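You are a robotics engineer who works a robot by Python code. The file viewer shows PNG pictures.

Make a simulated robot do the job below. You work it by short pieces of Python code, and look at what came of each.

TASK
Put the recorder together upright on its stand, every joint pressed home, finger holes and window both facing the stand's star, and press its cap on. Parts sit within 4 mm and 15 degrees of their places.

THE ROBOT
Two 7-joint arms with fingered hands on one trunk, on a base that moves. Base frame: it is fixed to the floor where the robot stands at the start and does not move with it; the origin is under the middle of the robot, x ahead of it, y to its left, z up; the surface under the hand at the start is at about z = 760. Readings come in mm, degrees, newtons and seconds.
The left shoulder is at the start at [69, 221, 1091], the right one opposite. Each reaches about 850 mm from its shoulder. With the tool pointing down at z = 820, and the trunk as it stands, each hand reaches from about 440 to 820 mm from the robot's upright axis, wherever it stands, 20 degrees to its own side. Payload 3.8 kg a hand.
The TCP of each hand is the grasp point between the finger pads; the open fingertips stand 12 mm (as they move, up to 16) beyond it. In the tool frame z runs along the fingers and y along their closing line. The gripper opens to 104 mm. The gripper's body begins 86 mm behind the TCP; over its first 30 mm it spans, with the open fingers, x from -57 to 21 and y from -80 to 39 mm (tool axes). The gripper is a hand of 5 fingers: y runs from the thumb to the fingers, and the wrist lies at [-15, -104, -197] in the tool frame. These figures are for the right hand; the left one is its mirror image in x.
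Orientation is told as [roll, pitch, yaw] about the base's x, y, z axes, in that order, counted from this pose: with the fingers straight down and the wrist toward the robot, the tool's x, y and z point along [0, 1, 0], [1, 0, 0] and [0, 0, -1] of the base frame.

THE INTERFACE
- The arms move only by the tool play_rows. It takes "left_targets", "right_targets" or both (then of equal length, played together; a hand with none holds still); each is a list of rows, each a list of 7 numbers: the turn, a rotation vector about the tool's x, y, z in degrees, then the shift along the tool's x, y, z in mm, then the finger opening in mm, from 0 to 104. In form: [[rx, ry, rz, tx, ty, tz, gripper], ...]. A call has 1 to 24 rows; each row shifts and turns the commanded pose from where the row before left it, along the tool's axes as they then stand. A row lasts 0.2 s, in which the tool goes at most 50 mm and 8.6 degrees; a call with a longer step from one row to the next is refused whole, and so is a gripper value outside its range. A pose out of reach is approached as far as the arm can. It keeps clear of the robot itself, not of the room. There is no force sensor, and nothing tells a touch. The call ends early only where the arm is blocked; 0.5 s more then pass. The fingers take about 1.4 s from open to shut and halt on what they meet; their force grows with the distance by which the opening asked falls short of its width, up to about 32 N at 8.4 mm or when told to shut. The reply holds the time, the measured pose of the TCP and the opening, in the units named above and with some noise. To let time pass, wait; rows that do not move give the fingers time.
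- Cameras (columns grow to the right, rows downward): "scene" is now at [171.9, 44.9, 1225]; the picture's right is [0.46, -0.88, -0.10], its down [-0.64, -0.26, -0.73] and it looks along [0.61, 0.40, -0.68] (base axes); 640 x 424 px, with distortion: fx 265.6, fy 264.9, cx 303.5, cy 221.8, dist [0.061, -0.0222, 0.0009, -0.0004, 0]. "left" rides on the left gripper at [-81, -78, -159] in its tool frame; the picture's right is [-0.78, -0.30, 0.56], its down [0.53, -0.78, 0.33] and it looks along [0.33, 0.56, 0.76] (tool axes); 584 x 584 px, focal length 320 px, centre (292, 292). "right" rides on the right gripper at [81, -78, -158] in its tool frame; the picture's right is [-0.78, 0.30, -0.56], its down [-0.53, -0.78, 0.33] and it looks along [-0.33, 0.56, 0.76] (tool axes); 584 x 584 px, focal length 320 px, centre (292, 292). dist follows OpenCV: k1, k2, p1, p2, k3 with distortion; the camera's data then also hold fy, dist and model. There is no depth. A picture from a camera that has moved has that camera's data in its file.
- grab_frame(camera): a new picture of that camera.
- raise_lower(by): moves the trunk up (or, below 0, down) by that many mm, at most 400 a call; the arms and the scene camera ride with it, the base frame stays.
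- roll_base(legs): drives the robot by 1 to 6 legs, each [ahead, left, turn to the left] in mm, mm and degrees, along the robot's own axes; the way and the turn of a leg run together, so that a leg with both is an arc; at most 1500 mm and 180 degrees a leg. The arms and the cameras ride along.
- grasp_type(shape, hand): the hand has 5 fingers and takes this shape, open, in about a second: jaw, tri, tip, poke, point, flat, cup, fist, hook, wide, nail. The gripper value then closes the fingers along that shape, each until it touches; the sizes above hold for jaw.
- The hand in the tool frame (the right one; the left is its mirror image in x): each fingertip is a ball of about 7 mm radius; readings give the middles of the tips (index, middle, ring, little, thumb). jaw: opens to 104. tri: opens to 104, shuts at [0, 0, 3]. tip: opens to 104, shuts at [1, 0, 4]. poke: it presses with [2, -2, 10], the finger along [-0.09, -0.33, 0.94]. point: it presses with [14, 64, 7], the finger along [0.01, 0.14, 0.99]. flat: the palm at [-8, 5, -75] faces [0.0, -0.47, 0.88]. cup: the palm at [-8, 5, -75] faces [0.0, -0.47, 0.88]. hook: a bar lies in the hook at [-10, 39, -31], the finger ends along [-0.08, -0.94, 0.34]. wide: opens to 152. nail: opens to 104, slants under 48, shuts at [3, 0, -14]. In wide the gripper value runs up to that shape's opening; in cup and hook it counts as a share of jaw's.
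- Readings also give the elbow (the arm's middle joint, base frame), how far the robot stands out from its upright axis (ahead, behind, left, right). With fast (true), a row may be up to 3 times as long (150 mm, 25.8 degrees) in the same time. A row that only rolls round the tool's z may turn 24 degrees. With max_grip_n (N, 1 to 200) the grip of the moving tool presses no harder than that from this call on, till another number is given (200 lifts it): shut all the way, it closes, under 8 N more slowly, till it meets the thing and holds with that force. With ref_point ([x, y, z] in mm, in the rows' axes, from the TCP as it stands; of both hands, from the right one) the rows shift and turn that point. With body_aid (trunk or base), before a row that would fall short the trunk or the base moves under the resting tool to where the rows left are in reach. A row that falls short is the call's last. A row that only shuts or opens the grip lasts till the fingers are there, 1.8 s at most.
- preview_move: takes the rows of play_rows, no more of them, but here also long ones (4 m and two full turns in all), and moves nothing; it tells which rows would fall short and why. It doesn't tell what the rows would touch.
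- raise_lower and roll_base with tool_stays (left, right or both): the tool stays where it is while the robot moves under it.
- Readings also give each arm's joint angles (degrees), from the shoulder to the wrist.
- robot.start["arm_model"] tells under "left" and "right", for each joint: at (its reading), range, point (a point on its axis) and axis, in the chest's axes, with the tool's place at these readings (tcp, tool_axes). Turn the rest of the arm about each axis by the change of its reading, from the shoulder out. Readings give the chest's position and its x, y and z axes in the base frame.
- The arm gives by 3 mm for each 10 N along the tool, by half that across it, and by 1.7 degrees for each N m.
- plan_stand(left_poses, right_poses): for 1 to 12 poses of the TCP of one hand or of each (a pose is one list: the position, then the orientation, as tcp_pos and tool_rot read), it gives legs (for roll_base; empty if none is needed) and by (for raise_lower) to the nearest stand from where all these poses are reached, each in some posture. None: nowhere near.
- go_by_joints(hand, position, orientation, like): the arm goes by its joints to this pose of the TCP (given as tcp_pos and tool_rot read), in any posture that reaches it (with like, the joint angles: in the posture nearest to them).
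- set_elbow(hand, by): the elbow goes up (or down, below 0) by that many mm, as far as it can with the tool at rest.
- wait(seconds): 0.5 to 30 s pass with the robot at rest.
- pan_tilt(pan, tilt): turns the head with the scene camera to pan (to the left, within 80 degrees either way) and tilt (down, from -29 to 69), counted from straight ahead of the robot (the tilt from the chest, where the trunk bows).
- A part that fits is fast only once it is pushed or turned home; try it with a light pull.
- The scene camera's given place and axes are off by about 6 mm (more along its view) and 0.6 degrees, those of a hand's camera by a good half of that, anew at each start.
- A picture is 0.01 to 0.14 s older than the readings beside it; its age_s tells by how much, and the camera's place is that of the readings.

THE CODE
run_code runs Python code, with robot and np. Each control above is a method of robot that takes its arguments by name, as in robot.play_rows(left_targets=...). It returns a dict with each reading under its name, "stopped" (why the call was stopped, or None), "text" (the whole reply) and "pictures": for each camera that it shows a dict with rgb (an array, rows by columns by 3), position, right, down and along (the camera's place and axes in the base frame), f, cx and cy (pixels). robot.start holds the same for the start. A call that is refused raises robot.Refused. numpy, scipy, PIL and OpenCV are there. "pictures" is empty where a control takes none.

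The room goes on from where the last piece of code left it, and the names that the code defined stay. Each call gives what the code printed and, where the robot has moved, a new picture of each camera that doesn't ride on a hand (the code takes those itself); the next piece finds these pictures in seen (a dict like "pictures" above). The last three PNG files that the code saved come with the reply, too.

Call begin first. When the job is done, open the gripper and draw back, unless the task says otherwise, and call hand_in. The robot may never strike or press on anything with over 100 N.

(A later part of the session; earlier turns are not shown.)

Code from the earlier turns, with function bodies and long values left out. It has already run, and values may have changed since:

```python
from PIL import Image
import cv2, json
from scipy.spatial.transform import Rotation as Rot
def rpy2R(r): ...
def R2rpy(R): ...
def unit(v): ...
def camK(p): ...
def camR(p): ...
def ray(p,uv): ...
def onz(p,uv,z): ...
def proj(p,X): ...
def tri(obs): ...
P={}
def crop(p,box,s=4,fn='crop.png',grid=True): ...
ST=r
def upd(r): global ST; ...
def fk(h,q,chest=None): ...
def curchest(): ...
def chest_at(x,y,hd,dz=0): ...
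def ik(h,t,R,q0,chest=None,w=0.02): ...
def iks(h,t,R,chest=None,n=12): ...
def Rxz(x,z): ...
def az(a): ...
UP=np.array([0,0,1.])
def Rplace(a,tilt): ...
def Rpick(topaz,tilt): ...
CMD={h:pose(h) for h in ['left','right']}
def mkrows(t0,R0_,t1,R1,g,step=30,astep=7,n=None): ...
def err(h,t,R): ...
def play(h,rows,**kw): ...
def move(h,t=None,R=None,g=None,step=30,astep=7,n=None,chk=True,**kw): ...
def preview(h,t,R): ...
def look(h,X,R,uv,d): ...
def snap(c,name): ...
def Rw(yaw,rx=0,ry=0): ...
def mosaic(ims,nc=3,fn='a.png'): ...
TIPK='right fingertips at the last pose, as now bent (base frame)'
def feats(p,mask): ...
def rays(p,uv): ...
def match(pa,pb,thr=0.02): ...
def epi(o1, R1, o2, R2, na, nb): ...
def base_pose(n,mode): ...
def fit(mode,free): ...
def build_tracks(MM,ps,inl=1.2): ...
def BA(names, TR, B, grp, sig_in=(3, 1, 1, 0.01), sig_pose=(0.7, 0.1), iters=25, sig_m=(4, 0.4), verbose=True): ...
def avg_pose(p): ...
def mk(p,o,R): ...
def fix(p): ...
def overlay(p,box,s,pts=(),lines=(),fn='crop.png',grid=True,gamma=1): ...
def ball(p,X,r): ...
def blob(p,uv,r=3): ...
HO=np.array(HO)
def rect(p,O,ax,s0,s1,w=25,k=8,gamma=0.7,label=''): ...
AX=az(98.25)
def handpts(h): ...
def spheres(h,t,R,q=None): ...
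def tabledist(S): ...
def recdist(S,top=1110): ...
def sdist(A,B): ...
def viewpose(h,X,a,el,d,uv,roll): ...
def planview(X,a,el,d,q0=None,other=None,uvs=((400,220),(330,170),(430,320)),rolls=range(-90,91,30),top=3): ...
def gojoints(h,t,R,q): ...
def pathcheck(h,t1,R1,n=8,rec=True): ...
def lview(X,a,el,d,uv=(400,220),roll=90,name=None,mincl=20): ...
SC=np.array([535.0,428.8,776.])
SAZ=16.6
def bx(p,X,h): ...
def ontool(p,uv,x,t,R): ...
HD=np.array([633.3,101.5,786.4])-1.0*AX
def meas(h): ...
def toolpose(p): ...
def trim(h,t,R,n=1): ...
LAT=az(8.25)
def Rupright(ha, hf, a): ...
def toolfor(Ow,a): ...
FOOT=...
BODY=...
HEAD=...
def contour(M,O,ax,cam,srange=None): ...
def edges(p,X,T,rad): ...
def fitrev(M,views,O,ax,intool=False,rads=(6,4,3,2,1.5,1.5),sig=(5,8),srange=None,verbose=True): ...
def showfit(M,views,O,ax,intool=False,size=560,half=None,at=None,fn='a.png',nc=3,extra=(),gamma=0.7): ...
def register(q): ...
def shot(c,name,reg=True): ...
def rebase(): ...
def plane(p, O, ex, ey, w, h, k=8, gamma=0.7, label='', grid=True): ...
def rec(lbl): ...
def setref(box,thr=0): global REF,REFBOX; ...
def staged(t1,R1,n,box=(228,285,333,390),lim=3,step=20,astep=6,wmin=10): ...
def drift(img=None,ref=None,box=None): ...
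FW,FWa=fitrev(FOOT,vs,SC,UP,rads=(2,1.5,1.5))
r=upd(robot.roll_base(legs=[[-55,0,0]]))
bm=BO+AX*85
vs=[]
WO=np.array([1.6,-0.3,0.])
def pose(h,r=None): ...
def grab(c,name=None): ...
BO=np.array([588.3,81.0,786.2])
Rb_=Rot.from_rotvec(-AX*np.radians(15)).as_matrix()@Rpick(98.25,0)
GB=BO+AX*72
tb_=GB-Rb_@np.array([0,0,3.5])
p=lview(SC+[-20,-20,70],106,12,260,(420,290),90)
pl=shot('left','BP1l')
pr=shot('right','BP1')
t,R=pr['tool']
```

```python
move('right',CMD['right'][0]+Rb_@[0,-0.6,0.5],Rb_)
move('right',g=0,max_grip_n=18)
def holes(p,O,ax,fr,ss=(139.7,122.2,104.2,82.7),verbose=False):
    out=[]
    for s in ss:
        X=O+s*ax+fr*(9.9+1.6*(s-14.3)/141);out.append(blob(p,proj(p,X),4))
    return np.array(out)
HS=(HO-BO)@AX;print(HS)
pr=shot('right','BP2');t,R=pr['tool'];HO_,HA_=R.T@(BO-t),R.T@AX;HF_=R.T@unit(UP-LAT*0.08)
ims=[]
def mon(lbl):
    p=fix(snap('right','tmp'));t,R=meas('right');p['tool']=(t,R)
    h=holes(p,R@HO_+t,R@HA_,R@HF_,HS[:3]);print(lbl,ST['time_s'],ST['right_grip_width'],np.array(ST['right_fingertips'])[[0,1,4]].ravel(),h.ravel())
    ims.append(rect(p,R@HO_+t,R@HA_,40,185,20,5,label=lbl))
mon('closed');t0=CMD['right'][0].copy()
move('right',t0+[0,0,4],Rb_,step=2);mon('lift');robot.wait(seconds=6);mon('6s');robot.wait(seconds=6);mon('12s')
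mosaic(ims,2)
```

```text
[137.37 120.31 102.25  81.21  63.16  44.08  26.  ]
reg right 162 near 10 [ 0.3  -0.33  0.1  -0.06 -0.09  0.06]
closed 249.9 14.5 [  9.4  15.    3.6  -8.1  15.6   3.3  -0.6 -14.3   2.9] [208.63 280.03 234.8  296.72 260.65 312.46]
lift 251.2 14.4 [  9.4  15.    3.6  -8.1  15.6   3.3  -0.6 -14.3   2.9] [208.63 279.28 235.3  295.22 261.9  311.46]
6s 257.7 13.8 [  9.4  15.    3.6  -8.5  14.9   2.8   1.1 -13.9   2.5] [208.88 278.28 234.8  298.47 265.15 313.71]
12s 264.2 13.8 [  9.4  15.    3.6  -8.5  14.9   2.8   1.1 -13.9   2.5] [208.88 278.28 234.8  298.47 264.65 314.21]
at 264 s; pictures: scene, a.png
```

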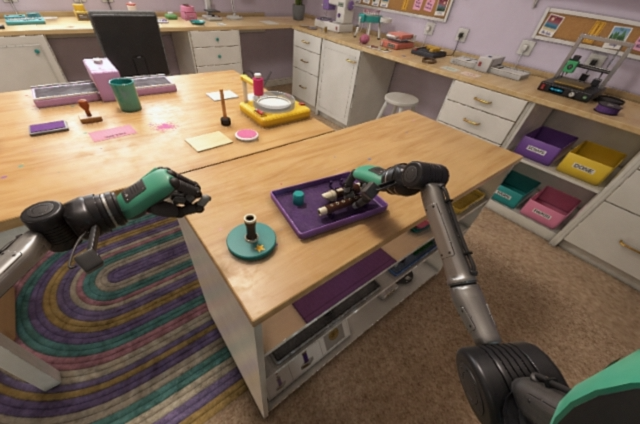

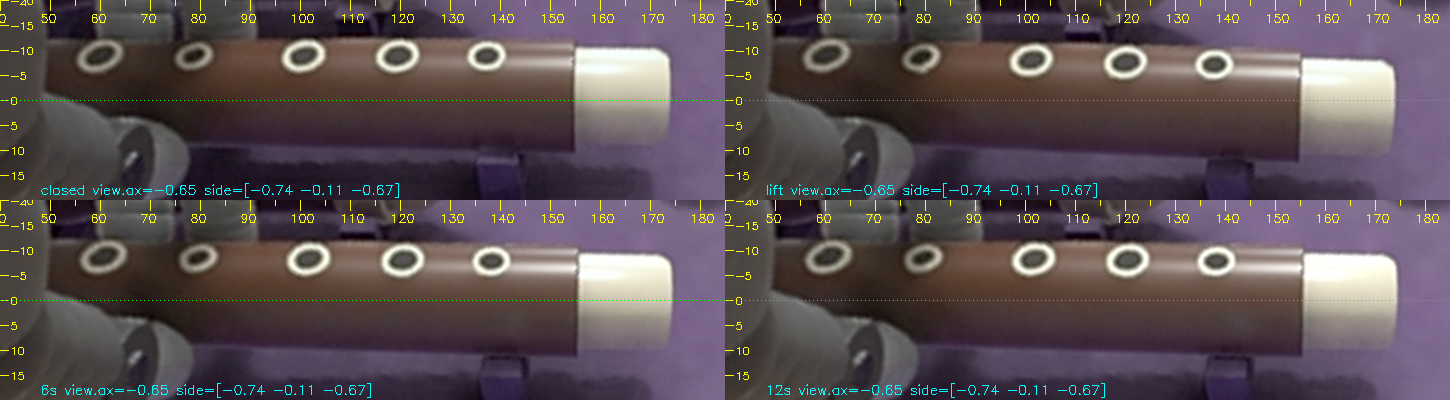

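```python
ims=[]
def staged(t1,R1,n,step=20,astep=5,wmin=11,s0=40,s1=185):
    t0,Ra=CMD['right'];rv=Rot.from_matrix(Ra.T@R1).as_rotvec()
    for i in range(1,n+1):
        r=move('right',t0+(t1-t0)*i/n,Ra@Rot.from_rotvec(rv*i/n).as_matrix(),step=step,astep=astep)
        p=fix(snap('right','tmp'));t,R=meas('right')
        print(i,ST['right_grip_width'],np.array(ST['right_fingertips'])[[0,1,4]].ravel(),np.round(ST['right_joint angles']))
        ims.append(rect(p,R@HO_+t,R@HA_,s0,s1,20,4,label=str(len(ims))))
        if r['stopped'] or ST['right_grip_width']<wmin: print('HALT');return False
    return True
lview(SC+[0,0,70],120,15,250,(400,220),80)
ok=staged(t0+[0,0,30],Rb_,1,step=6)
t,R=toolfor(SC+[30,-110,85],SAZ);print(t,pathcheck('right',t,R),preview('right',t,R)['text'][:200])
t1,R1=toolfor(SC+[0,0,75],SAZ);print(preview('right',t1,R1)['text'][:200])
mosaic(ims,1)
```

```text
1 13.8 [  9.4  15.    3.6 -10.3  14.5   2.7  -0.2 -13.3   3.5] [ 32.  23.  11.  95.  34. -69. -16.]
[562.16 317.43 932.68] (array([ 58.57,  51.94, 161.5 ]), np.float64(0.02587055321732519), array([ 11.26, -20.  ,  -7.05, 112.5 , -76.06, -36.49, 138.62])) every row is in reach
right fingertips at the last pose, as now bent (base frame): [[567.0, 304.0, 942.0], [566.0, 304.0, 923.0], [496.0, 316.0, 908.0], [491.0, 316.0, 896.0], [563.0, 332.0, 933.0]]
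every row is in reach
right fingertips at the last pose, as now bent (base frame): [[538.0, 414.0, 932.0], [537.0, 414.0, 913.0], [467.0, 426.0, 898.0], [462.0, 426.0, 886.0], [534.0, 442.0, 923.0]]
at 268 s; pictures: scene, a.png
```

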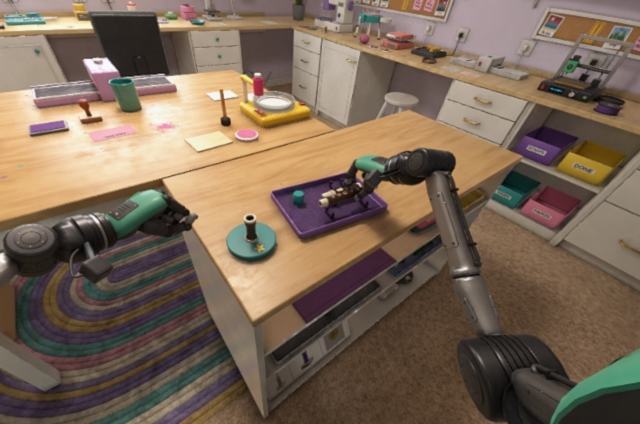

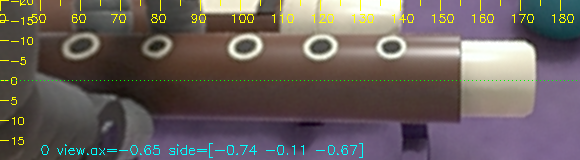

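```python
ok=staged(t0+[0,30,70],Rb_,1,step=12)
t,R=toolfor(SC+[30,-110,85],SAZ)
if ok: ok=staged(t,R,6)
mosaic(ims,2);print(ST['right_elbow'])
```

```text
1 13.8 [  9.4  15.    3.6 -10.   16.    3.9  -0.2 -13.3   3.5] [ 35.  21.   8. 100.  30. -75. -11.]
1 13.8 [  9.4  15.    3.6 -10.   16.    3.9  -0.2 -13.3   3.5] [ 29.  13.  14. 107.  27. -68.   0.]
2 14.3 [ 10.4  13.4   3.3 -10.   14.7   3.1  -0.6 -15.2   2.7] [ 21.  12.  11. 114.  22. -55.  21.]
3 14.2 [ 10.4  13.4   3.3 -10.   14.7   3.1  -0.6 -15.2   2.7] [ 15.  10.   6. 118.   7. -44.  48.]
4 14.2 [ 10.4  13.4   3.3 -10.   14.7   3.1  -0.6 -15.2   2.7] [ 12.   1.   1. 119. -18. -37.  75.]
5 14.1 [  9.3  15.1   4.1 -10.2  14.7   3.3   1.6 -15.3   3.2] [ 11. -10.  -3. 118. -47. -34. 106.]
6 13.5 [  9.5  14.1   4.4 -10.1  15.1   3.1   0.4 -15.1   2.8] [ 21.  12. -26. 112. -61. -65. 153.]
[84.0, 246.9, 810.5]
at 281 s; pictures: scene, a.png
```

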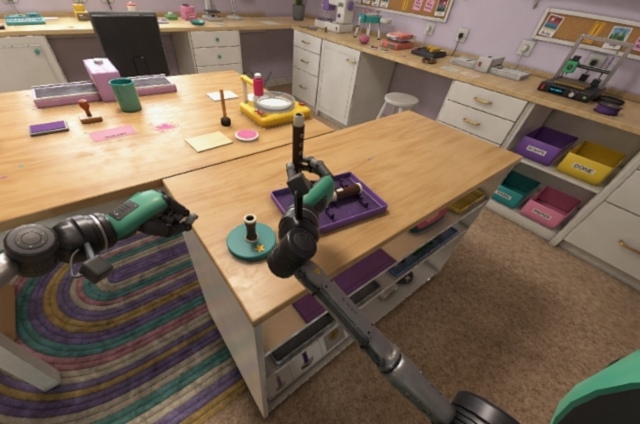

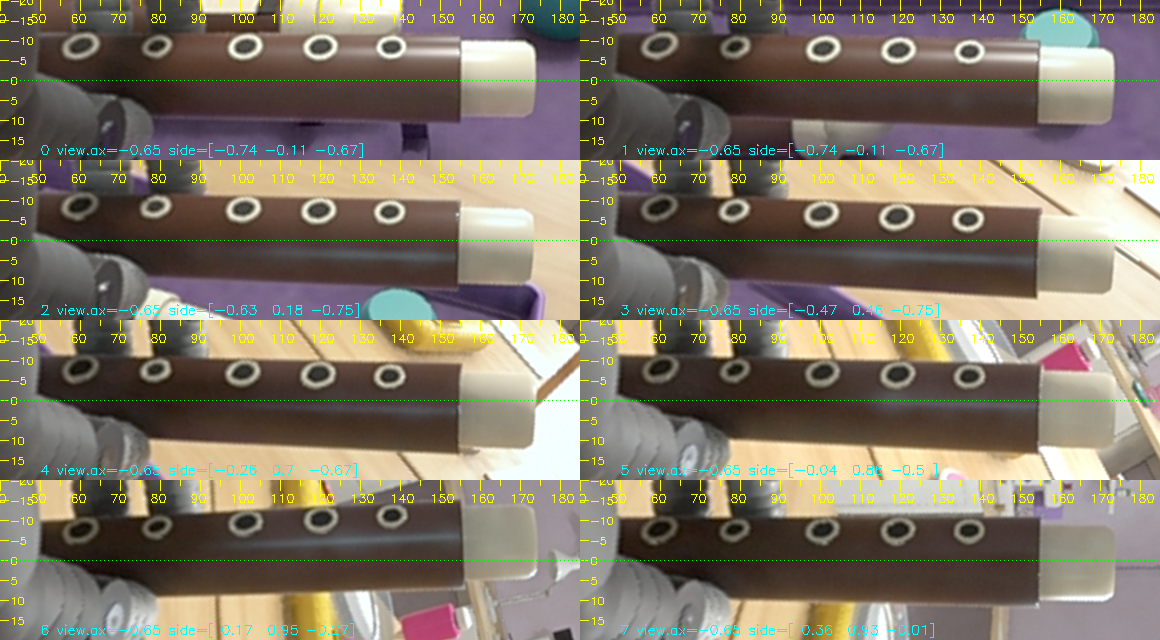

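```python
FT=np.array([535.3,429.0,837.9])
t,R=toolfor(FT+[0,0,15],SAZ);print(pathcheck('right',t,R))
move('right',t,R,step=15)
for a in [92,98,104]:
    p=lview(FT+[0,0,15],a,18,210,(410,240),90,mincl=18)
    if p is not None: print('view',a,ST['left_joint angles']);break
def multishot(tag):
    upd(robot.wait(seconds=0.5));out=[]
    raw=[grab(c) for c in ['right','left','scene']]
    st={k:v for k,v in ST.items() if k not in('pictures','text')}
    for c,p in zip(['right','left','scene'],raw):
        p['st']=st;p['cam']=c;q=fix(p);q['raw']=p;out.append(q)
    T=toolpose(raw[0])
    for q in out: q['tool']=T
    return out
vs=multishot('a');vs=[register(q) for q in vs]
t,R=vs[0]['tool']
Ow,aw=fitrev(BODY,vs,R@HO_+t,R@HA_,rads=(6,4,3,2,1.5),sig=(2,4))
showfit(BODY,vs,Ow,aw,size=600)
Image.fromarray(vs[1]['rgb']).resize((876,876),Image.BICUBIC).save('b.png')
```

```text
(array([102.29, -24.27,  72.  ]), np.float64(0.00046247499321587005), array([ 21.99,   1.18, -38.6 , 106.46, -74.19, -73.35, 155.4 ]))
skip 92 18 210 [62.27 60.86 67.47] 6.788381653365519 left hand would fall short: row 4 (row 4: the arm is stretched; short by 4.0 mm and 1.0 degrees; the last pose is in reach with the trunk moved by -100.0 mm; with body_aid the robot looks for a place 
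view 98 [74.4, 12.6, -54.8, 39.5, 129.1, -59.7, -87.6]
reg right 371 near 9 [-1.13  0.46 -0.27 -0.03  0.03  0.09]
reg left 61 near 11 [-0.23 -1.82 -1.4  -0.01 -0.06 -0.04]
reg scene 434 near 0 [-1.16  0.22  0.13 -0.    0.02 -0.01]
fit n 534 med px 0.44 O [538.02 423.42 852.4 ] ax [ 0.   7.2 99.7]
at 285 s; pictures: scene, a.png, b.png
```

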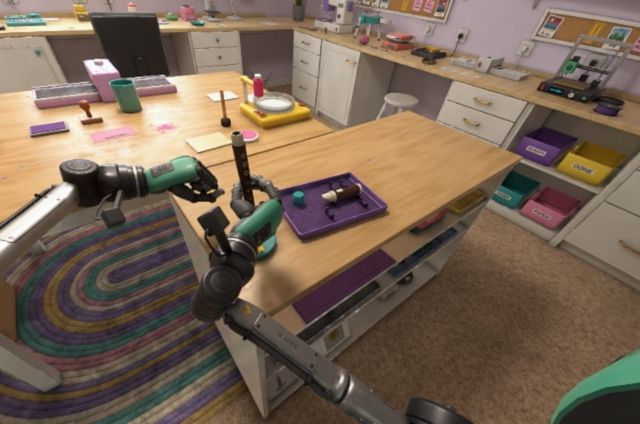

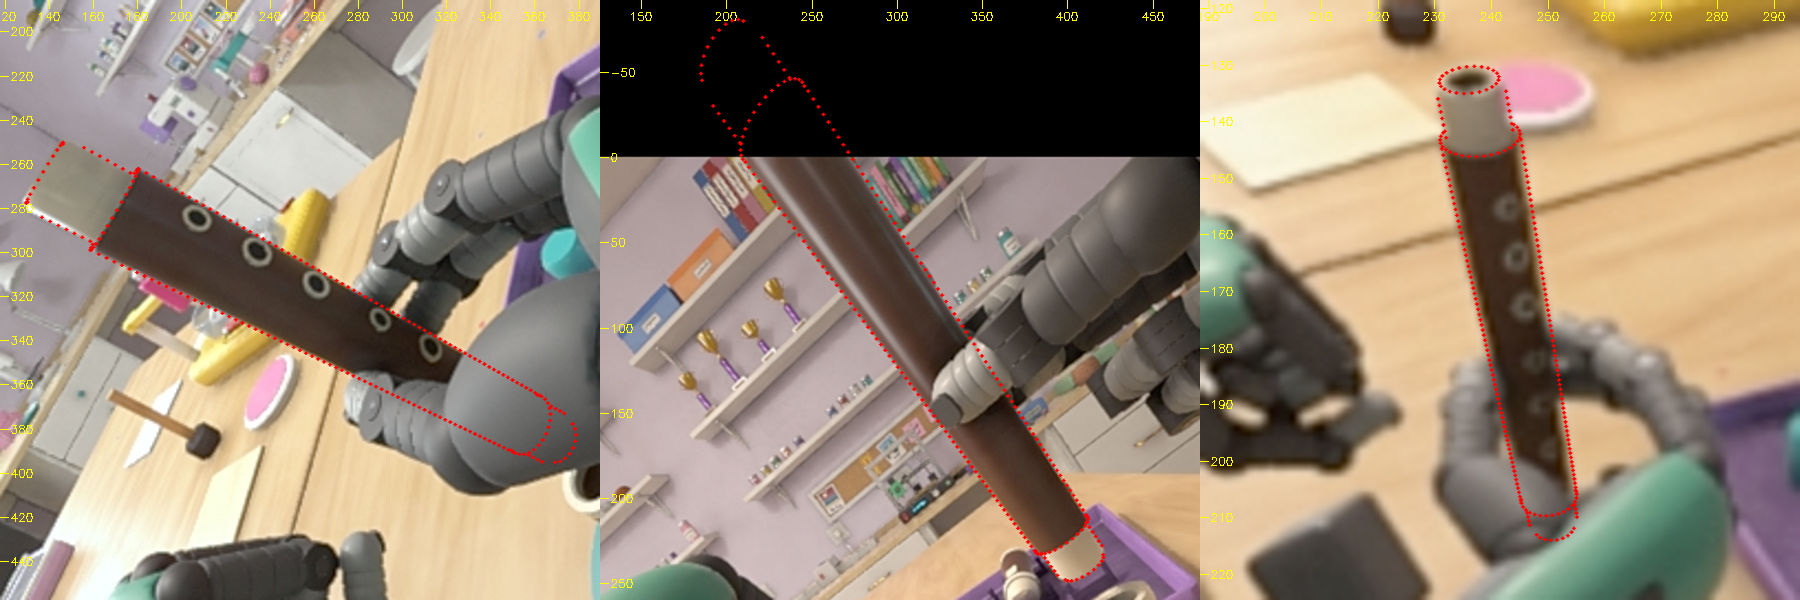

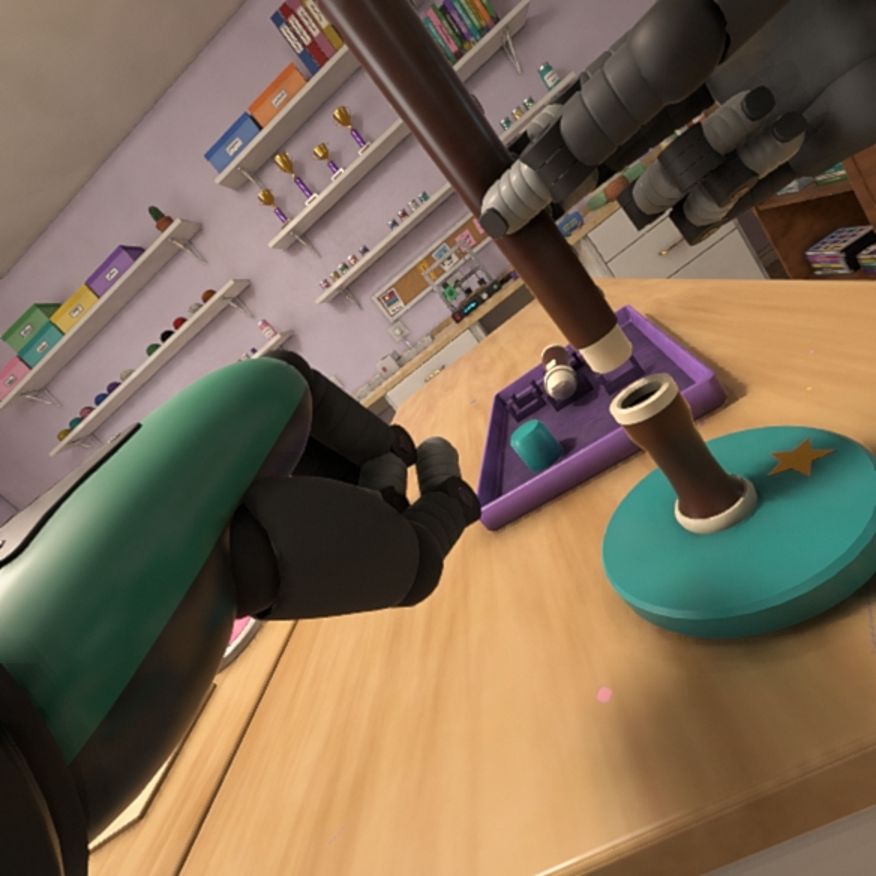

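```python
def unwrap(p,M,O,ax,ref,s0,s1,a0=-90,a1=90,k=6):
    pr=np.array(M['prof']);S,A=np.meshgrid(np.arange(s0,s1,1/k),np.radians(np.arange(a0,a1,1.0)))
    e1=unit(ref-ax*(ref@ax));e2=np.cross(ax,e1);r=np.interp(S,pr[:,0],pr[:,1])
    N=np.cos(A)[...,None]*e1+np.sin(A)[...,None]*e2;X=O+S[...,None]*ax+r[...,None]*N
    u=proj(p,X.reshape(-1,3)).reshape(S.shape+(2,)).astype(np.float32)
    a=cv2.remap(p['rgb'],u[...,0],u[...,1],cv2.INTER_CUBIC);a[((p['position']-X)*N).sum(2)<0]=0
    return a
def unwrapshow(a,a0=-90):
    a=(255*(a/255.)**0.6).astype(np.uint8)
    for d in range(-75,90,15):
        cv2.line(a,(0,d-a0),(8,d-a0),(255,255,0),1);cv2.putText(a,str(d),(10,d-a0+4),0,0.35,(255,255,0),1)
    a[-a0,::4]=(0,255,0);return a
FRONT=az(SAZ+180)
Image.fromarray(np.vstack([unwrapshow(unwrap(p,BODY,Ow,aw,FRONT,15,155)) for p in (vs[0],vs[2])])).save('a.png')
for i in range(12):
    v=multishot('w');t,R=v[0]['tool']
    Ow,aw=fitrev(BODY,v,Ow,aw,rads=(6,3,2,1.5),sig=(3,4),verbose=False);print(ST['time_s'],Ow,aw*57.3,ST['right_grip_width'])
```

```text
285.7 [538.76 422.69 852.85] [ 0.11  4.19 57.15] 13.5
286.2 [538.51 423.82 852.94] [ 0.29  3.29 57.2 ] 13.4
286.8 [538.37 424.28 852.97] [ 0.4   2.95 57.22] 13.4
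287.3 [538.38 424.28 852.98] [ 0.4   2.95 57.22] 13.4
287.8 [538.4  424.25 852.99] [ 0.38  2.96 57.22] 13.4
288.3 [537.73 428.01 853.58] [ 0.96  0.14 57.29] 13.2
288.8 [537.69 428.28 853.62] [ 1.   -0.08 57.29] 13.2
289.3 [537.79 427.17 853.4 ] [ 0.75  0.62 57.29] 14.0
289.8 [537.76 427.1  853.4 ] [ 0.76  0.63 57.29] 14.1
290.3 [537.79 427.06 853.39] [ 0.74  0.65 57.29] 14.1
290.8 [537.77 427.07 853.39] [ 0.75  0.64 57.29] 14.1
291.4 [537.92 426.94 853.24] [ 0.72  0.96 57.29] 13.1
at 291 s; pictures: scene, a.png
```

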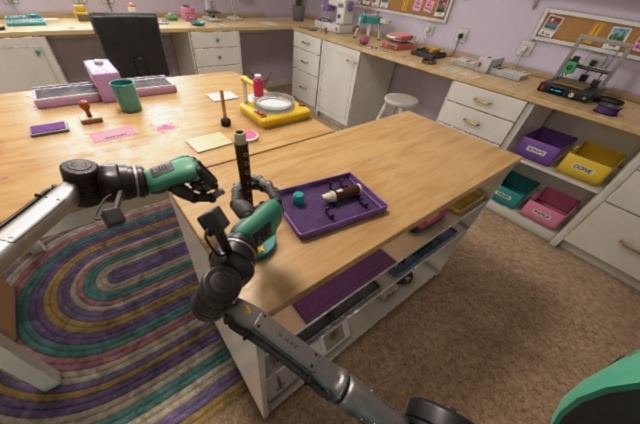

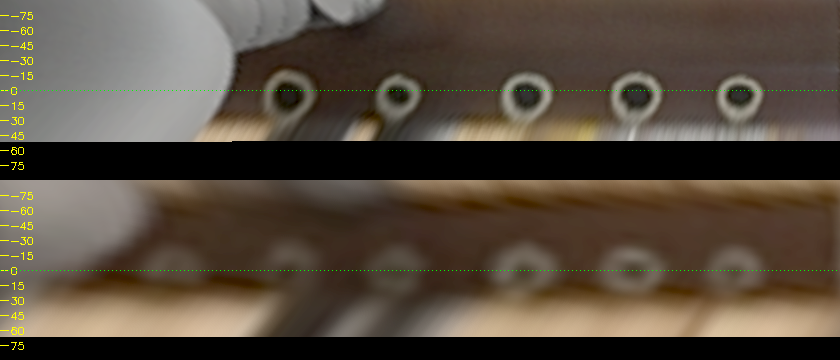

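```python
def Zr(a): return Rot.from_euler('z',a,degrees=True).as_matrix()
def rotbetween(a,b):
    a=unit(a);b=unit(b);c=np.cross(a,b);n=np.linalg.norm(c)
    return Rot.from_rotvec(c/n*np.arctan2(n,a@b)).as_matrix() if n>1e-9 else np.eye(3)
def rigid(dR,pivot,newpivot,**kw):
    t,R=CMD['right'];return move('right',newpivot+dR@(t-pivot),dR@R,**kw)
dR=Zr(-5)@rotbetween([0.6/57.3,1.3/57.3,1],UP)
rigid(dR,Ow,FT+[0,0,5],step=5)
v=multishot('w');v=[register(q) for q in v]
Ow,aw=fitrev(BODY,v,FT+[0,0,5],UP,rads=(6,3,2,1.5),sig=(3,4))
mosaic([plane(p,FT,unit(np.cross(FT-p['position'],UP)),UP,30,40,8) for p in v],3)
print([unit(np.cross(FT-p['position'],UP)) for p in v],ST['right_joint angles'])
```

```text
reg right 337 near 7 [-1.31  0.88 -0.57  0.09 -0.02 -0.01]
reg left 59 near 8 [-0.06 -0.23 -0.44  0.01 -0.05 -0.06]
reg scene 440 near 1 [-1.26  0.37  0.04 -0.    0.02 -0.01]
fit n 552 med px 0.4 O [535.28 429.44 842.16] ax [  0.4  -0.7 100. ]
[array([-0.43, -0.9 ,  0.  ]), array([-0.99, -0.13,  0.  ]), array([-0.14, -0.99,  0.  ])] [24.3, -0.2, -41.4, 101.3, -77.0, -80.4, 160.1]
at 293 s; pictures: scene, a.png
```

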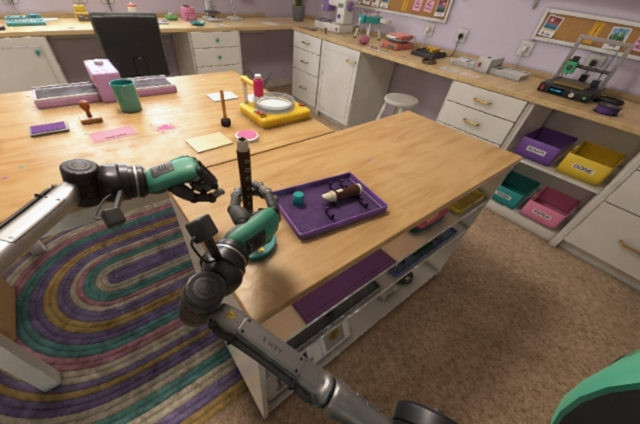

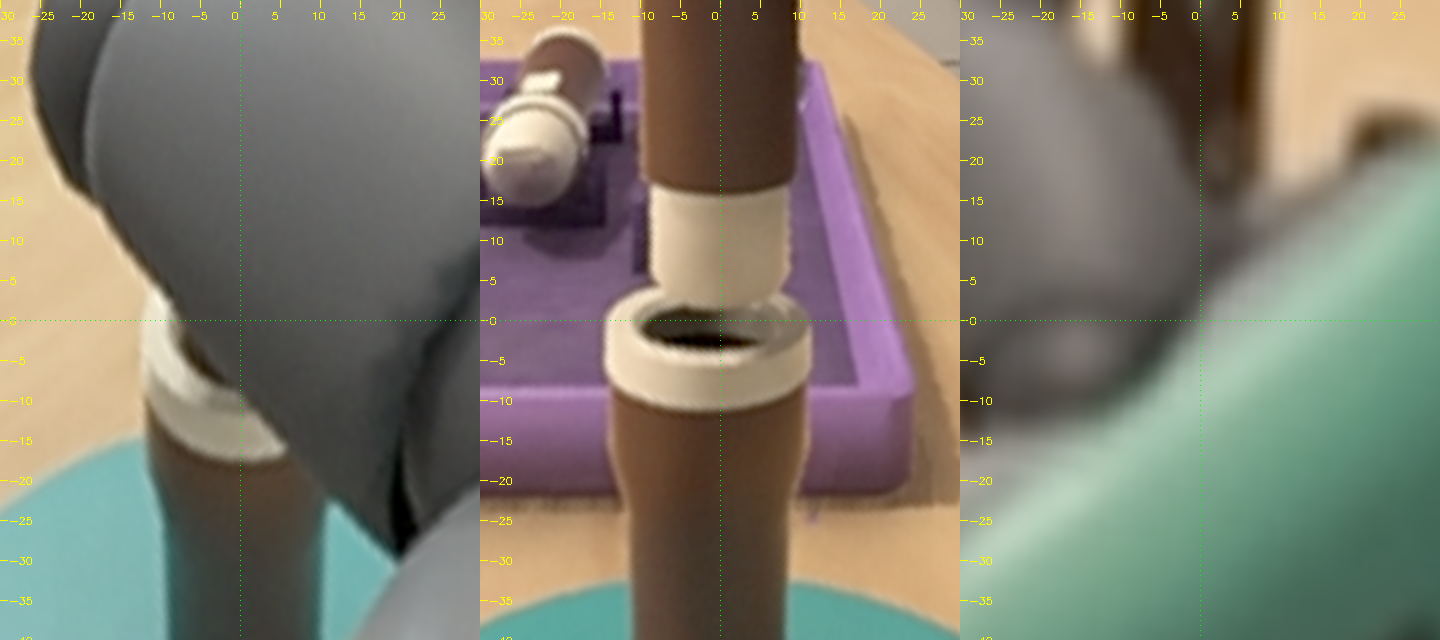

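```python
LEFTFIX=v[1]
def two():
    upd(robot.wait(seconds=0.5));st={k:v for k,v in ST.items() if k not in('pictures','text')}
    a=grab('right');b=grab('left');a['st']=st;a['cam']='right';q=fix(a);q['tool']=toolpose(a)
    l={k:v for k,v in LEFTFIX.items() if k not in('sm','mask')};l['rgb']=b['rgb'];l['tool']=q['tool']
    return [q,l]
thumbmask=np.full((584,584),255,np.uint8)
cv2.fillPoly(thumbmask,[np.array([(270,352),(316,354),(322,345),(340,320),(400,300),(584,300),(584,584),(470,500),(412,392),(385,396),(345,412),(300,400),(268,385)],np.int32)],0)
def relfit(show=False):
    global Ow,aw,FW,FWa
    v=two();v[0]['mask']=thumbmask
    Ow,aw=fitrev(BODY,v,Ow,aw,rads=(6,3,2,1.5),sig=(3,4),verbose=False,srange=[(BS0,173)])
    FW,FWa=fitrev(FOOT,v,FW,UP,rads=(3,2,1.5),sig=(2,0.5),verbose=False,srange=[(15,62)])
    ft=FW+62*FWa;print(ST['time_s'],'tip-top',Ow-ft,'lean',aw[:2]*57.3,'foot top',ft,'w',ST['right_grip_width'],'tool err',v[0]['tool'][0]-CMD['right'][0])
    return v,ft
BS0=0
FW=FT+[1.7,-1.4,-62]
for i in range(6):
    v,ft=relfit();d=ft-Ow
    if np.linalg.norm(d[:2])<0.9 and -d[2]<3.5 and np.linalg.norm(aw[:2])*57.3<3: 
        move('right',CMD['right'][0]+[d[0],d[1],d[2]-4],step=7);Ow=Ow+[d[0],d[1],d[2]-4];print('dipped');break
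    dd=np.array([d[0],d[1],d[2]+2.2]);move('right',CMD['right'][0]+dd,step=6);Ow=Ow+dd
BS0=12
v,ft=relfit()
mosaic([plane(p,FT,unit(np.cross(FT-p['position'],UP)),UP,30,40,8) for p in v],2)
```

```text
293.2 tip-top [-1.97  2.26  4.97] lean [ 0.29 -0.46] foot top [537.2  427.03 837.7 ] w 13.2 tool err [ 2.63 -0.18 -0.14]
294.4 tip-top [ 0.87 -2.38  0.79] lean [-0.12  0.43] foot top [536.83 427.76 837.96] w 13.2 tool err [ 2.18  0.02 -1.41]
295.3 tip-top [ 0.04 -1.16  2.19] lean [-0.18  1.42] foot top [537.   427.85 837.99] w 13.2 tool err [ 2.03  0.44 -1.46]
296.3 tip-top [0.6  0.69 3.  ] lean [-0.17  0.9 ] foot top [537.14 426.69 837.5 ] w 13.2 tool err [ 2.14 -0.5  -1.54]
297.4 tip-top [-1.16  0.04  2.23] lean [-0.01  0.72] foot top [537.12 427.53 837.93] w 13.2 tool err [ 2.58 -0.52 -0.3 ]
298.4 tip-top [ 0.31 -0.22  2.93] lean [-0.13  0.69] foot top [537.04 427.35 837.77] w 13.2 tool err [ 2.14 -0.81  0.31]
dipped
299.5 tip-top [ 0.41 -0.71 -4.46] lean [-0.75  0.6 ] foot top [536.9  428.64 837.93] w 13.9 tool err [ 2.46 -0.43 -1.08]
at 300 s; pictures: scene, a.png
```

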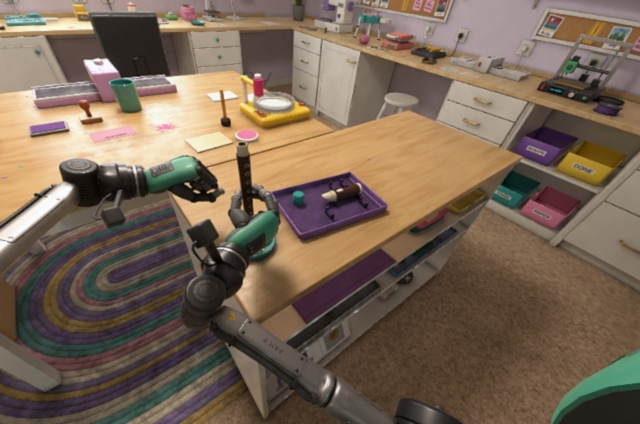

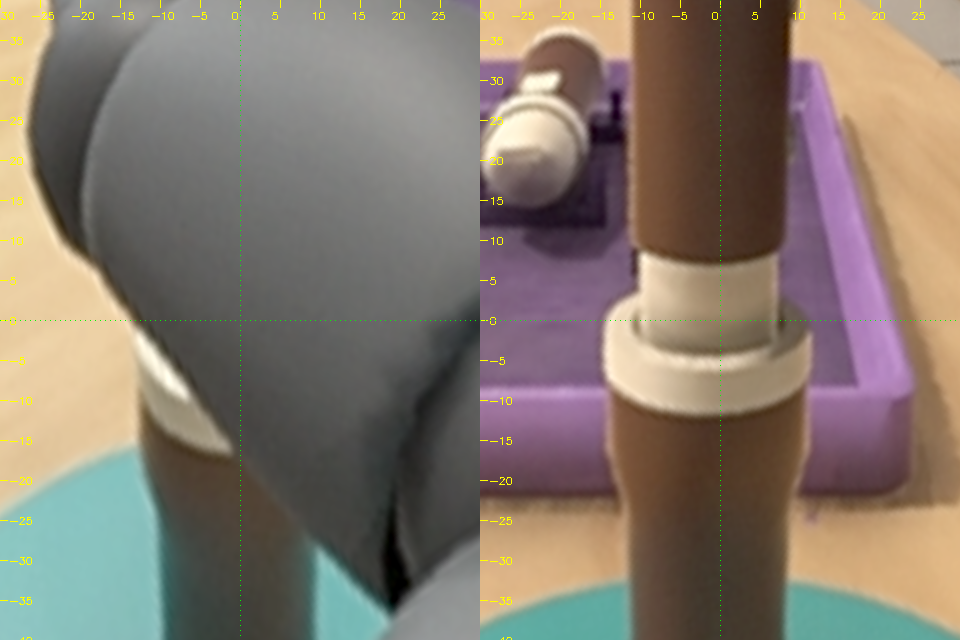

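```python
Image.fromarray(unwrapshow(unwrap(v[0],BODY,Ow,aw,FRONT,15,155))).save('b.png')
ims=[]
def pushlog(lbl):
    global v,ft
    v,ft=relfit();t,R=v[0]['tool']
    print('    in hand',R.T@(Ow+72*aw-t),'tips',np.array(ST['right_fingertips'])[[0,1,4]].ravel(),'rot err',np.degrees(Rot.from_matrix(R@CMD['right'][1].T).as_rotvec()))
    p=v[1];ims.append(plane(p,FT+[1.5,0,0],unit(np.cross(FT-p['position'],UP)),UP,22,25,8,label=lbl))
move('right',CMD['right'][0]+[0.6,-0.5,0])
for i in range(4):
    move('right',CMD['right'][0]+[0,0,-2],step=2);Ow=Ow+[0,0,-1.5];pushlog(str(i))
    if np.linalg.norm(aw[:2])*57.3>3: break
mosaic(ims,4)
```

```text
301.0 tip-top [ 0.3  -0.37 -4.7 ] lean [-0.53  0.27] foot top [537.24 427.76 837.45] w 13.9 tool err [ 1.88 -0.89  0.23]
    in hand [1.44 0.31 4.06] tips [  9.5  14.1   4.4  -8.5  14.8   2.9   1.4 -16.    3.6] rot err [-0.34  0.17 -0.31]
302.2 tip-top [ 0.13 -0.31 -5.29] lean [-0.37  0.28] foot top [537.55 426.62 836.93] w 13.8 tool err [ 0.74 -1.27  1.55]
    in hand [1.01 1.05 5.51] tips [  9.5  14.1   4.4  -9.1  14.6   2.7   0.6 -15.4   3.2] rot err [-0.4   0.12 -0.32]
303.1 tip-top [ 0.35 -0.81 -8.64] lean [-0.42  0.52] foot top [537.31 427.73 837.47] w 13.8 tool err [ 1.37 -0.45  0.57]
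    in hand [1.19 0.93 4.81] tips [  9.5  14.1   4.4  -9.1  14.6   2.7   0.6 -15.4   3.2] rot err [-0.33  0.17 -0.32]
ERR (array([ 3.26, -0.98,  3.14]), array([-0.28,  0.07, -0.31]))
304.3 tip-top [ 0.33 -0.65 -9.41] lean [-0.16  0.37] foot top [537.51 428.1  837.6 ] w 13.7 tool err [1.41 0.06 1.43]
    in hand [1.67 1.11 5.28] tips [  9.5  14.1   4.4  -9.1  14.6   2.7   0.6 -15.4   3.2] rot err [-0.36  0.04 -0.3 ]
at 304 s; pictures: scene, b.png, a.png
```

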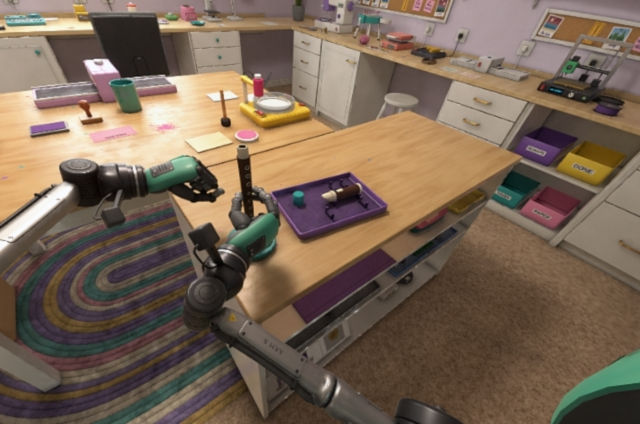

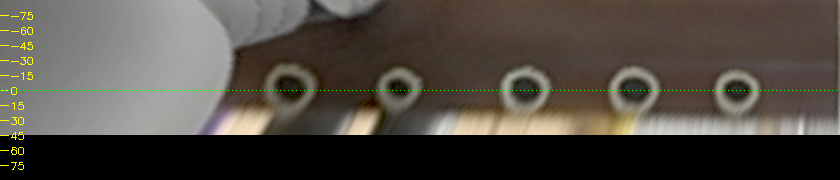

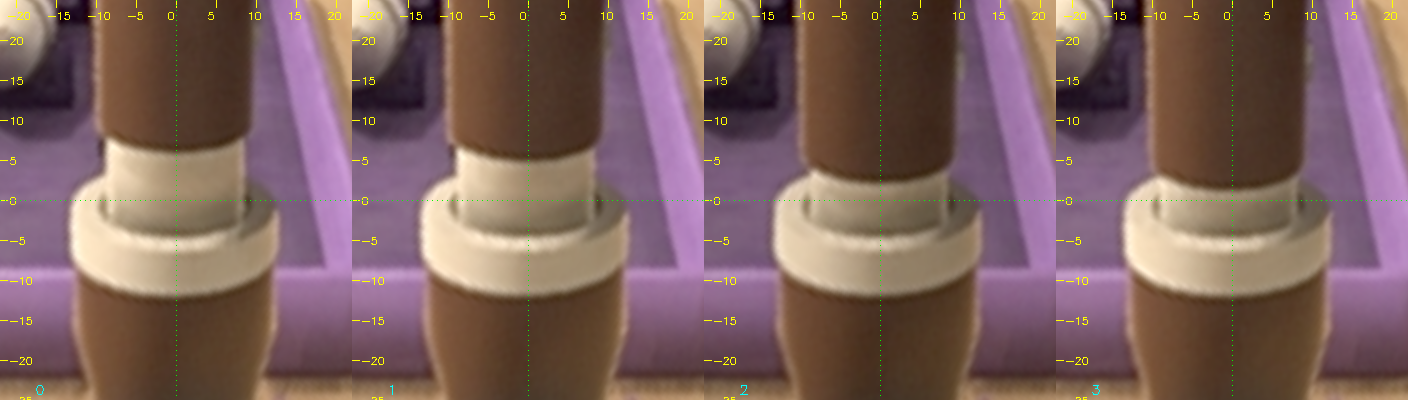

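```python
ims=[]
for i in range(4):
    move('right',CMD['right'][0]+[0,0,-2],step=2,chk=False);Ow=Ow+[0,0,-1.0];pushlog(str(i))
    if np.linalg.norm(aw[:2])*57.3>3 or (v[0]['tool'][0]-CMD['right'][0])[2]>4.5: break
mosaic(ims,4)
```

```text
305.4 tip-top [ 0.13 -0.21 -8.86] lean [0.2  0.19] foot top [537.88 426.76 836.77] w 13.7 tool err [ 1.28 -0.78  3.67]
    in hand [1.15 1.41 6.01] tips [  9.5  14.1   4.4  -9.1  14.6   2.7   0.6 -15.4   3.2] rot err [-0.46 -0.06 -0.34]
306.3 tip-top [  0.21  -0.03 -10.06] lean [-0.19 -0.06] foot top [537.93 427.44 836.91] w 14.1 tool err [ 1.29 -0.26  4.59]
    in hand [1.16 1.39 5.66] tips [  9.1  15.2   3.9  -7.4  15.7   2.8   1.1 -15.5   3.2] rot err [-0.46 -0.2  -0.29]
at 306 s; pictures: scene, a.png
```

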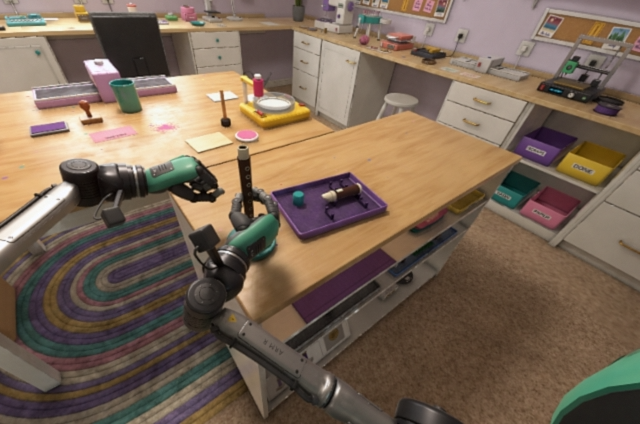

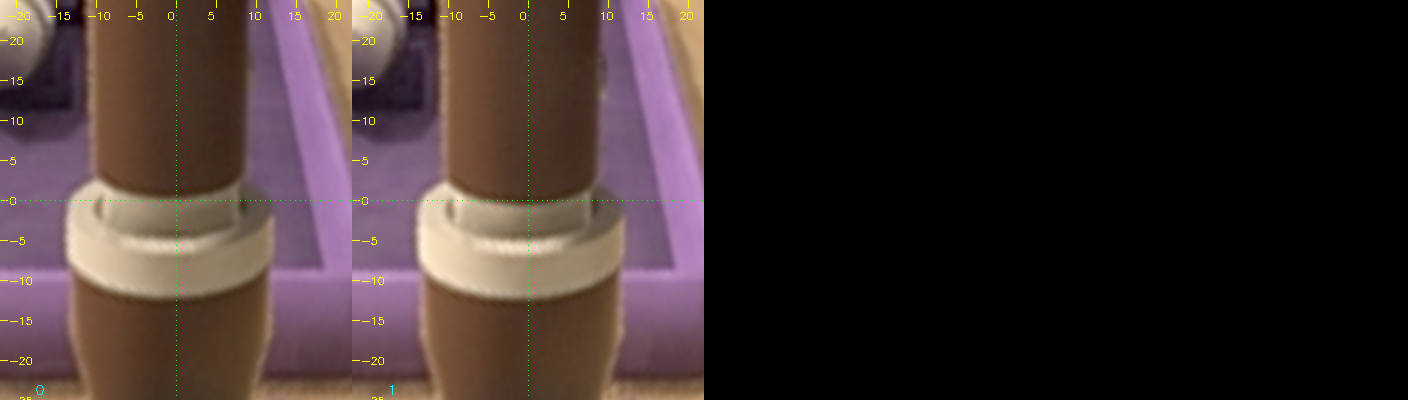

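```python
ims=[]
move('right',CMD['right'][0]+[-0.5,0,0],g=0,max_grip_n=30,chk=False);pushlog('grip')
for i in range(3):
    move('right',CMD['right'][0]+[0,0,-1.5],step=2,chk=False);Ow=Ow+[0,0,-0.7];pushlog(str(i))
    if np.linalg.norm(aw[:2])*57.3>2.5 or (v[0]['tool'][0]-CMD['right'][0])[2]>7: break
mosaic(ims,4)
```

```text
307.4 tip-top [  0.23  -0.16 -10.66] lean [-0.79  1.4 ] foot top [538.3  426.91 836.6 ] w 11.7 tool err [1.86 0.36 3.35]
    in hand [1.46 0.81 5.23] tips [ 10.3  14.9   4.   -8.5  14.8   3.1   0.7 -14.6   2.3] rot err [-0.27 -0.12 -0.29]
308.2 tip-top [  0.28  -0.5  -11.2 ] lean [-1.14  1.13] foot top [538.28 427.23 837.11] w 11.7 tool err [1.01 0.36 4.08]
    in hand [2.18 1.16 5.69] tips [ 10.3  14.9   4.   -8.5  14.8   3.1   0.7 -14.6   2.3] rot err [-0.28 -0.32 -0.33]
309.4 tip-top [  0.27   0.01 -11.01] lean [-1.18  2.14] foot top [538.29 427.02 836.99] w 11.5 tool err [2.11 0.48 3.65]
    in hand [ 4.13 -0.36  4.59] tips [ 10.6  14.4   4.1 -10.1  15.    3.5   2.6 -15.1   3.2] rot err [-0.15 -0.22 -0.23]
310.6 tip-top [  0.32  -0.37 -14.84] lean [-0.31  0.43] foot top [537.94 427.46 836.95] w 12.3 tool err [1.37 0.24 2.93]
    in hand [2.59 1.56 6.04] tips [  3.8  13.8   4.   -6.9  15.3   3.7   2.  -14.4   3.2] rot err [-0.27 -0.09 -0.25]
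at 311 s; pictures: scene, a.png
```

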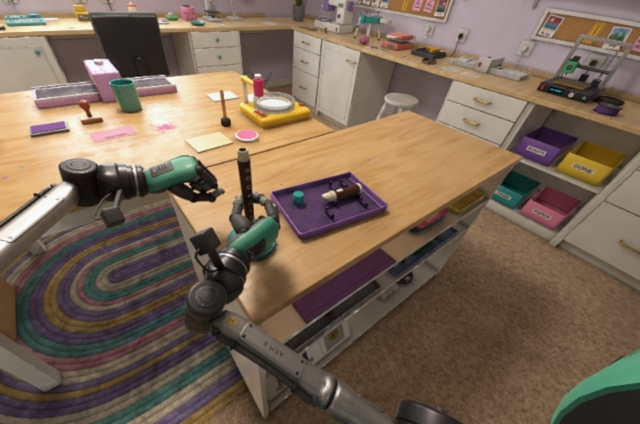

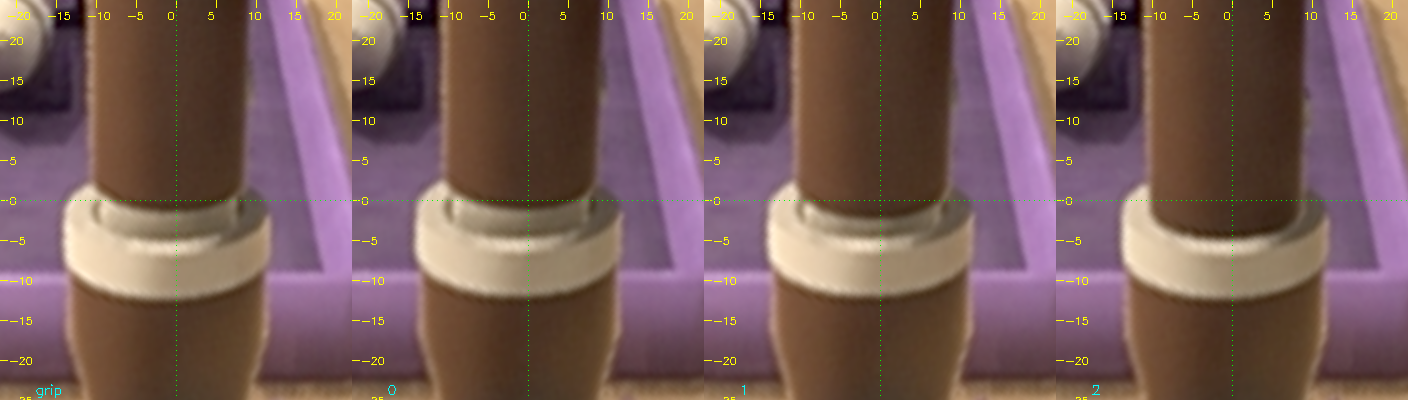

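```python
ims=[]
move('right',CMD['right'][0]+[0,0,-1.5],step=2,chk=False);pushlog('more')
e=(v[0]['tool'][0]-CMD['right'][0])[2]
move('right',CMD['right'][0]+[0,0,e+0.5],step=2,chk=False);pushlog('unload')
move('right',g=50,max_grip_n=18);pushlog('open')
t,R=CMD['right'];move('right',t-R[:,2]*45,R,step=10,chk=False);pushlog('back')
mosaic(ims,4)
Image.fromarray(unwrapshow(unwrap(v[0],BODY,Ow,aw,FRONT,15,155))).save('b.png');print(ST['right_joint angles'])
```

```text
311.4 tip-top [  0.3   -0.35 -14.73] lean [-0.37  0.61] foot top [538.12 427.31 836.92] w 12.3 tool err [1.16 0.46 4.25]
    in hand [2.84 1.68 6.34] tips [  3.8  13.8   4.   -6.9  15.3   3.7   2.  -14.4   3.2] rot err [-0.19 -0.21 -0.26]
313.1 tip-top [  0.41  -0.62 -15.4 ] lean [-0.44  1.98] foot top [537.64 427.85 837.49] w 11.8 tool err [1.63 1.56 2.39]
    in hand [-0.21  0.87  5.41] tips [ 11.2  13.4   4.  -11.6  14.2   3.3  -2.5 -15.8   3.2] rot err [ 0.19 -0.34 -0.12]
315.3 tip-top [  0.2    0.13 -13.33] lean [-0.19  1.14] foot top [537.67 426.09 836.97] w 50.8 tool err [ 1.97 -0.7   0.65]
    in hand [3.14 0.56 5.23] tips [  9.1  31.5   3.5  -8.8  31.5   3.6  -0.1 -34.1   3.2] rot err [-0.08 -0.02 -0.26]
Traceback (most recent call last):
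  File "code56", line 14, in relfit
    FW,FWa=fitrev(FOOT,v,FW,UP,rads=(3,2,1.5),sig=(2,0.5),verbose=False,srange=[(15,62)])
           ~~~~~~^^^^^^^^^^^^^^^^^^^^^^^^^^^^^^^^^^^^^^^^^^^^^^^^^^^^^^^^^^^^^^^^^^^^^^^^
  File "code32", line 52, in fitrev
    s=least_squares(f,np.zeros(5),loss='cauchy',f_scale=max(0.4,rad/4));x=s.x
  File "code32", line 50, in f
    Rr=tr(x);r=[((proj(p,(((X-c)@Rr.T+c+x[:3])@R.T+t))-u)*n).sum(1)*np.sqrt(w) for p,t,R,X,u,n,w in dat]
                  ~~~~^^^^^^^^^^^^^^^^^^^^^^^^^^^^^^^^
  File "code2", line 24, in proj
    return uv[:,0,:].squeeze()
           ~~^^^^^^^
TypeError: 'NoneType' object is not subscriptable
at 317 s; pictures: scene
```

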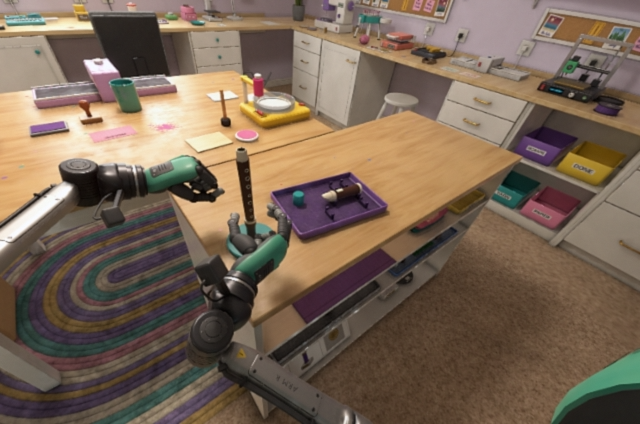

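```python
_proj=proj
def proj(p,X):
    X=np.atleast_2d(np.array(X,float))
    if X.size==0: return np.zeros((0,2))
    return _proj(p,X)
v=multishot('w');v=[register(q) for q in v]
Ow,aw=fitrev(BODY,v,Ow,UP,rads=(5,3,2,1.5),sig=(3,4),srange=[(14,173)])
p=v[1];ims.append(plane(p,FT+[1.5,0,0],unit(np.cross(FT-p['position'],UP)),UP,22,25,8,label='back'))
mosaic(ims,4)
Image.fromarray(np.vstack([unwrapshow(unwrap(p,BODY,Ow,aw,FRONT,15,155)) for p in (v[0],v[2])])).save('b.png');print(ST['right_joint angles'])
showfit(BODY,v,Ow,aw,size=600,fn='c.png')
```

```text
reg right 319 near 6 [-1.31  0.37 -0.28 -0.07  0.02  0.1 ]
reg left 67 near 10 [ 0.86 -0.33 -0.06 -0.02 -0.    0.05]
reg scene 415 near 1 [-0.98  0.28  0.14  0.    0.02 -0.01]
fit n 572 med px 0.39 O [537.11 428.13 822.86] ax [ -0.5   2.  100. ]
[17.6, 3.3, -44.9, 106.6, -80.3, -82.9, 163.0]
at 318 s; pictures: scene, a.png, b.png, c.png
```

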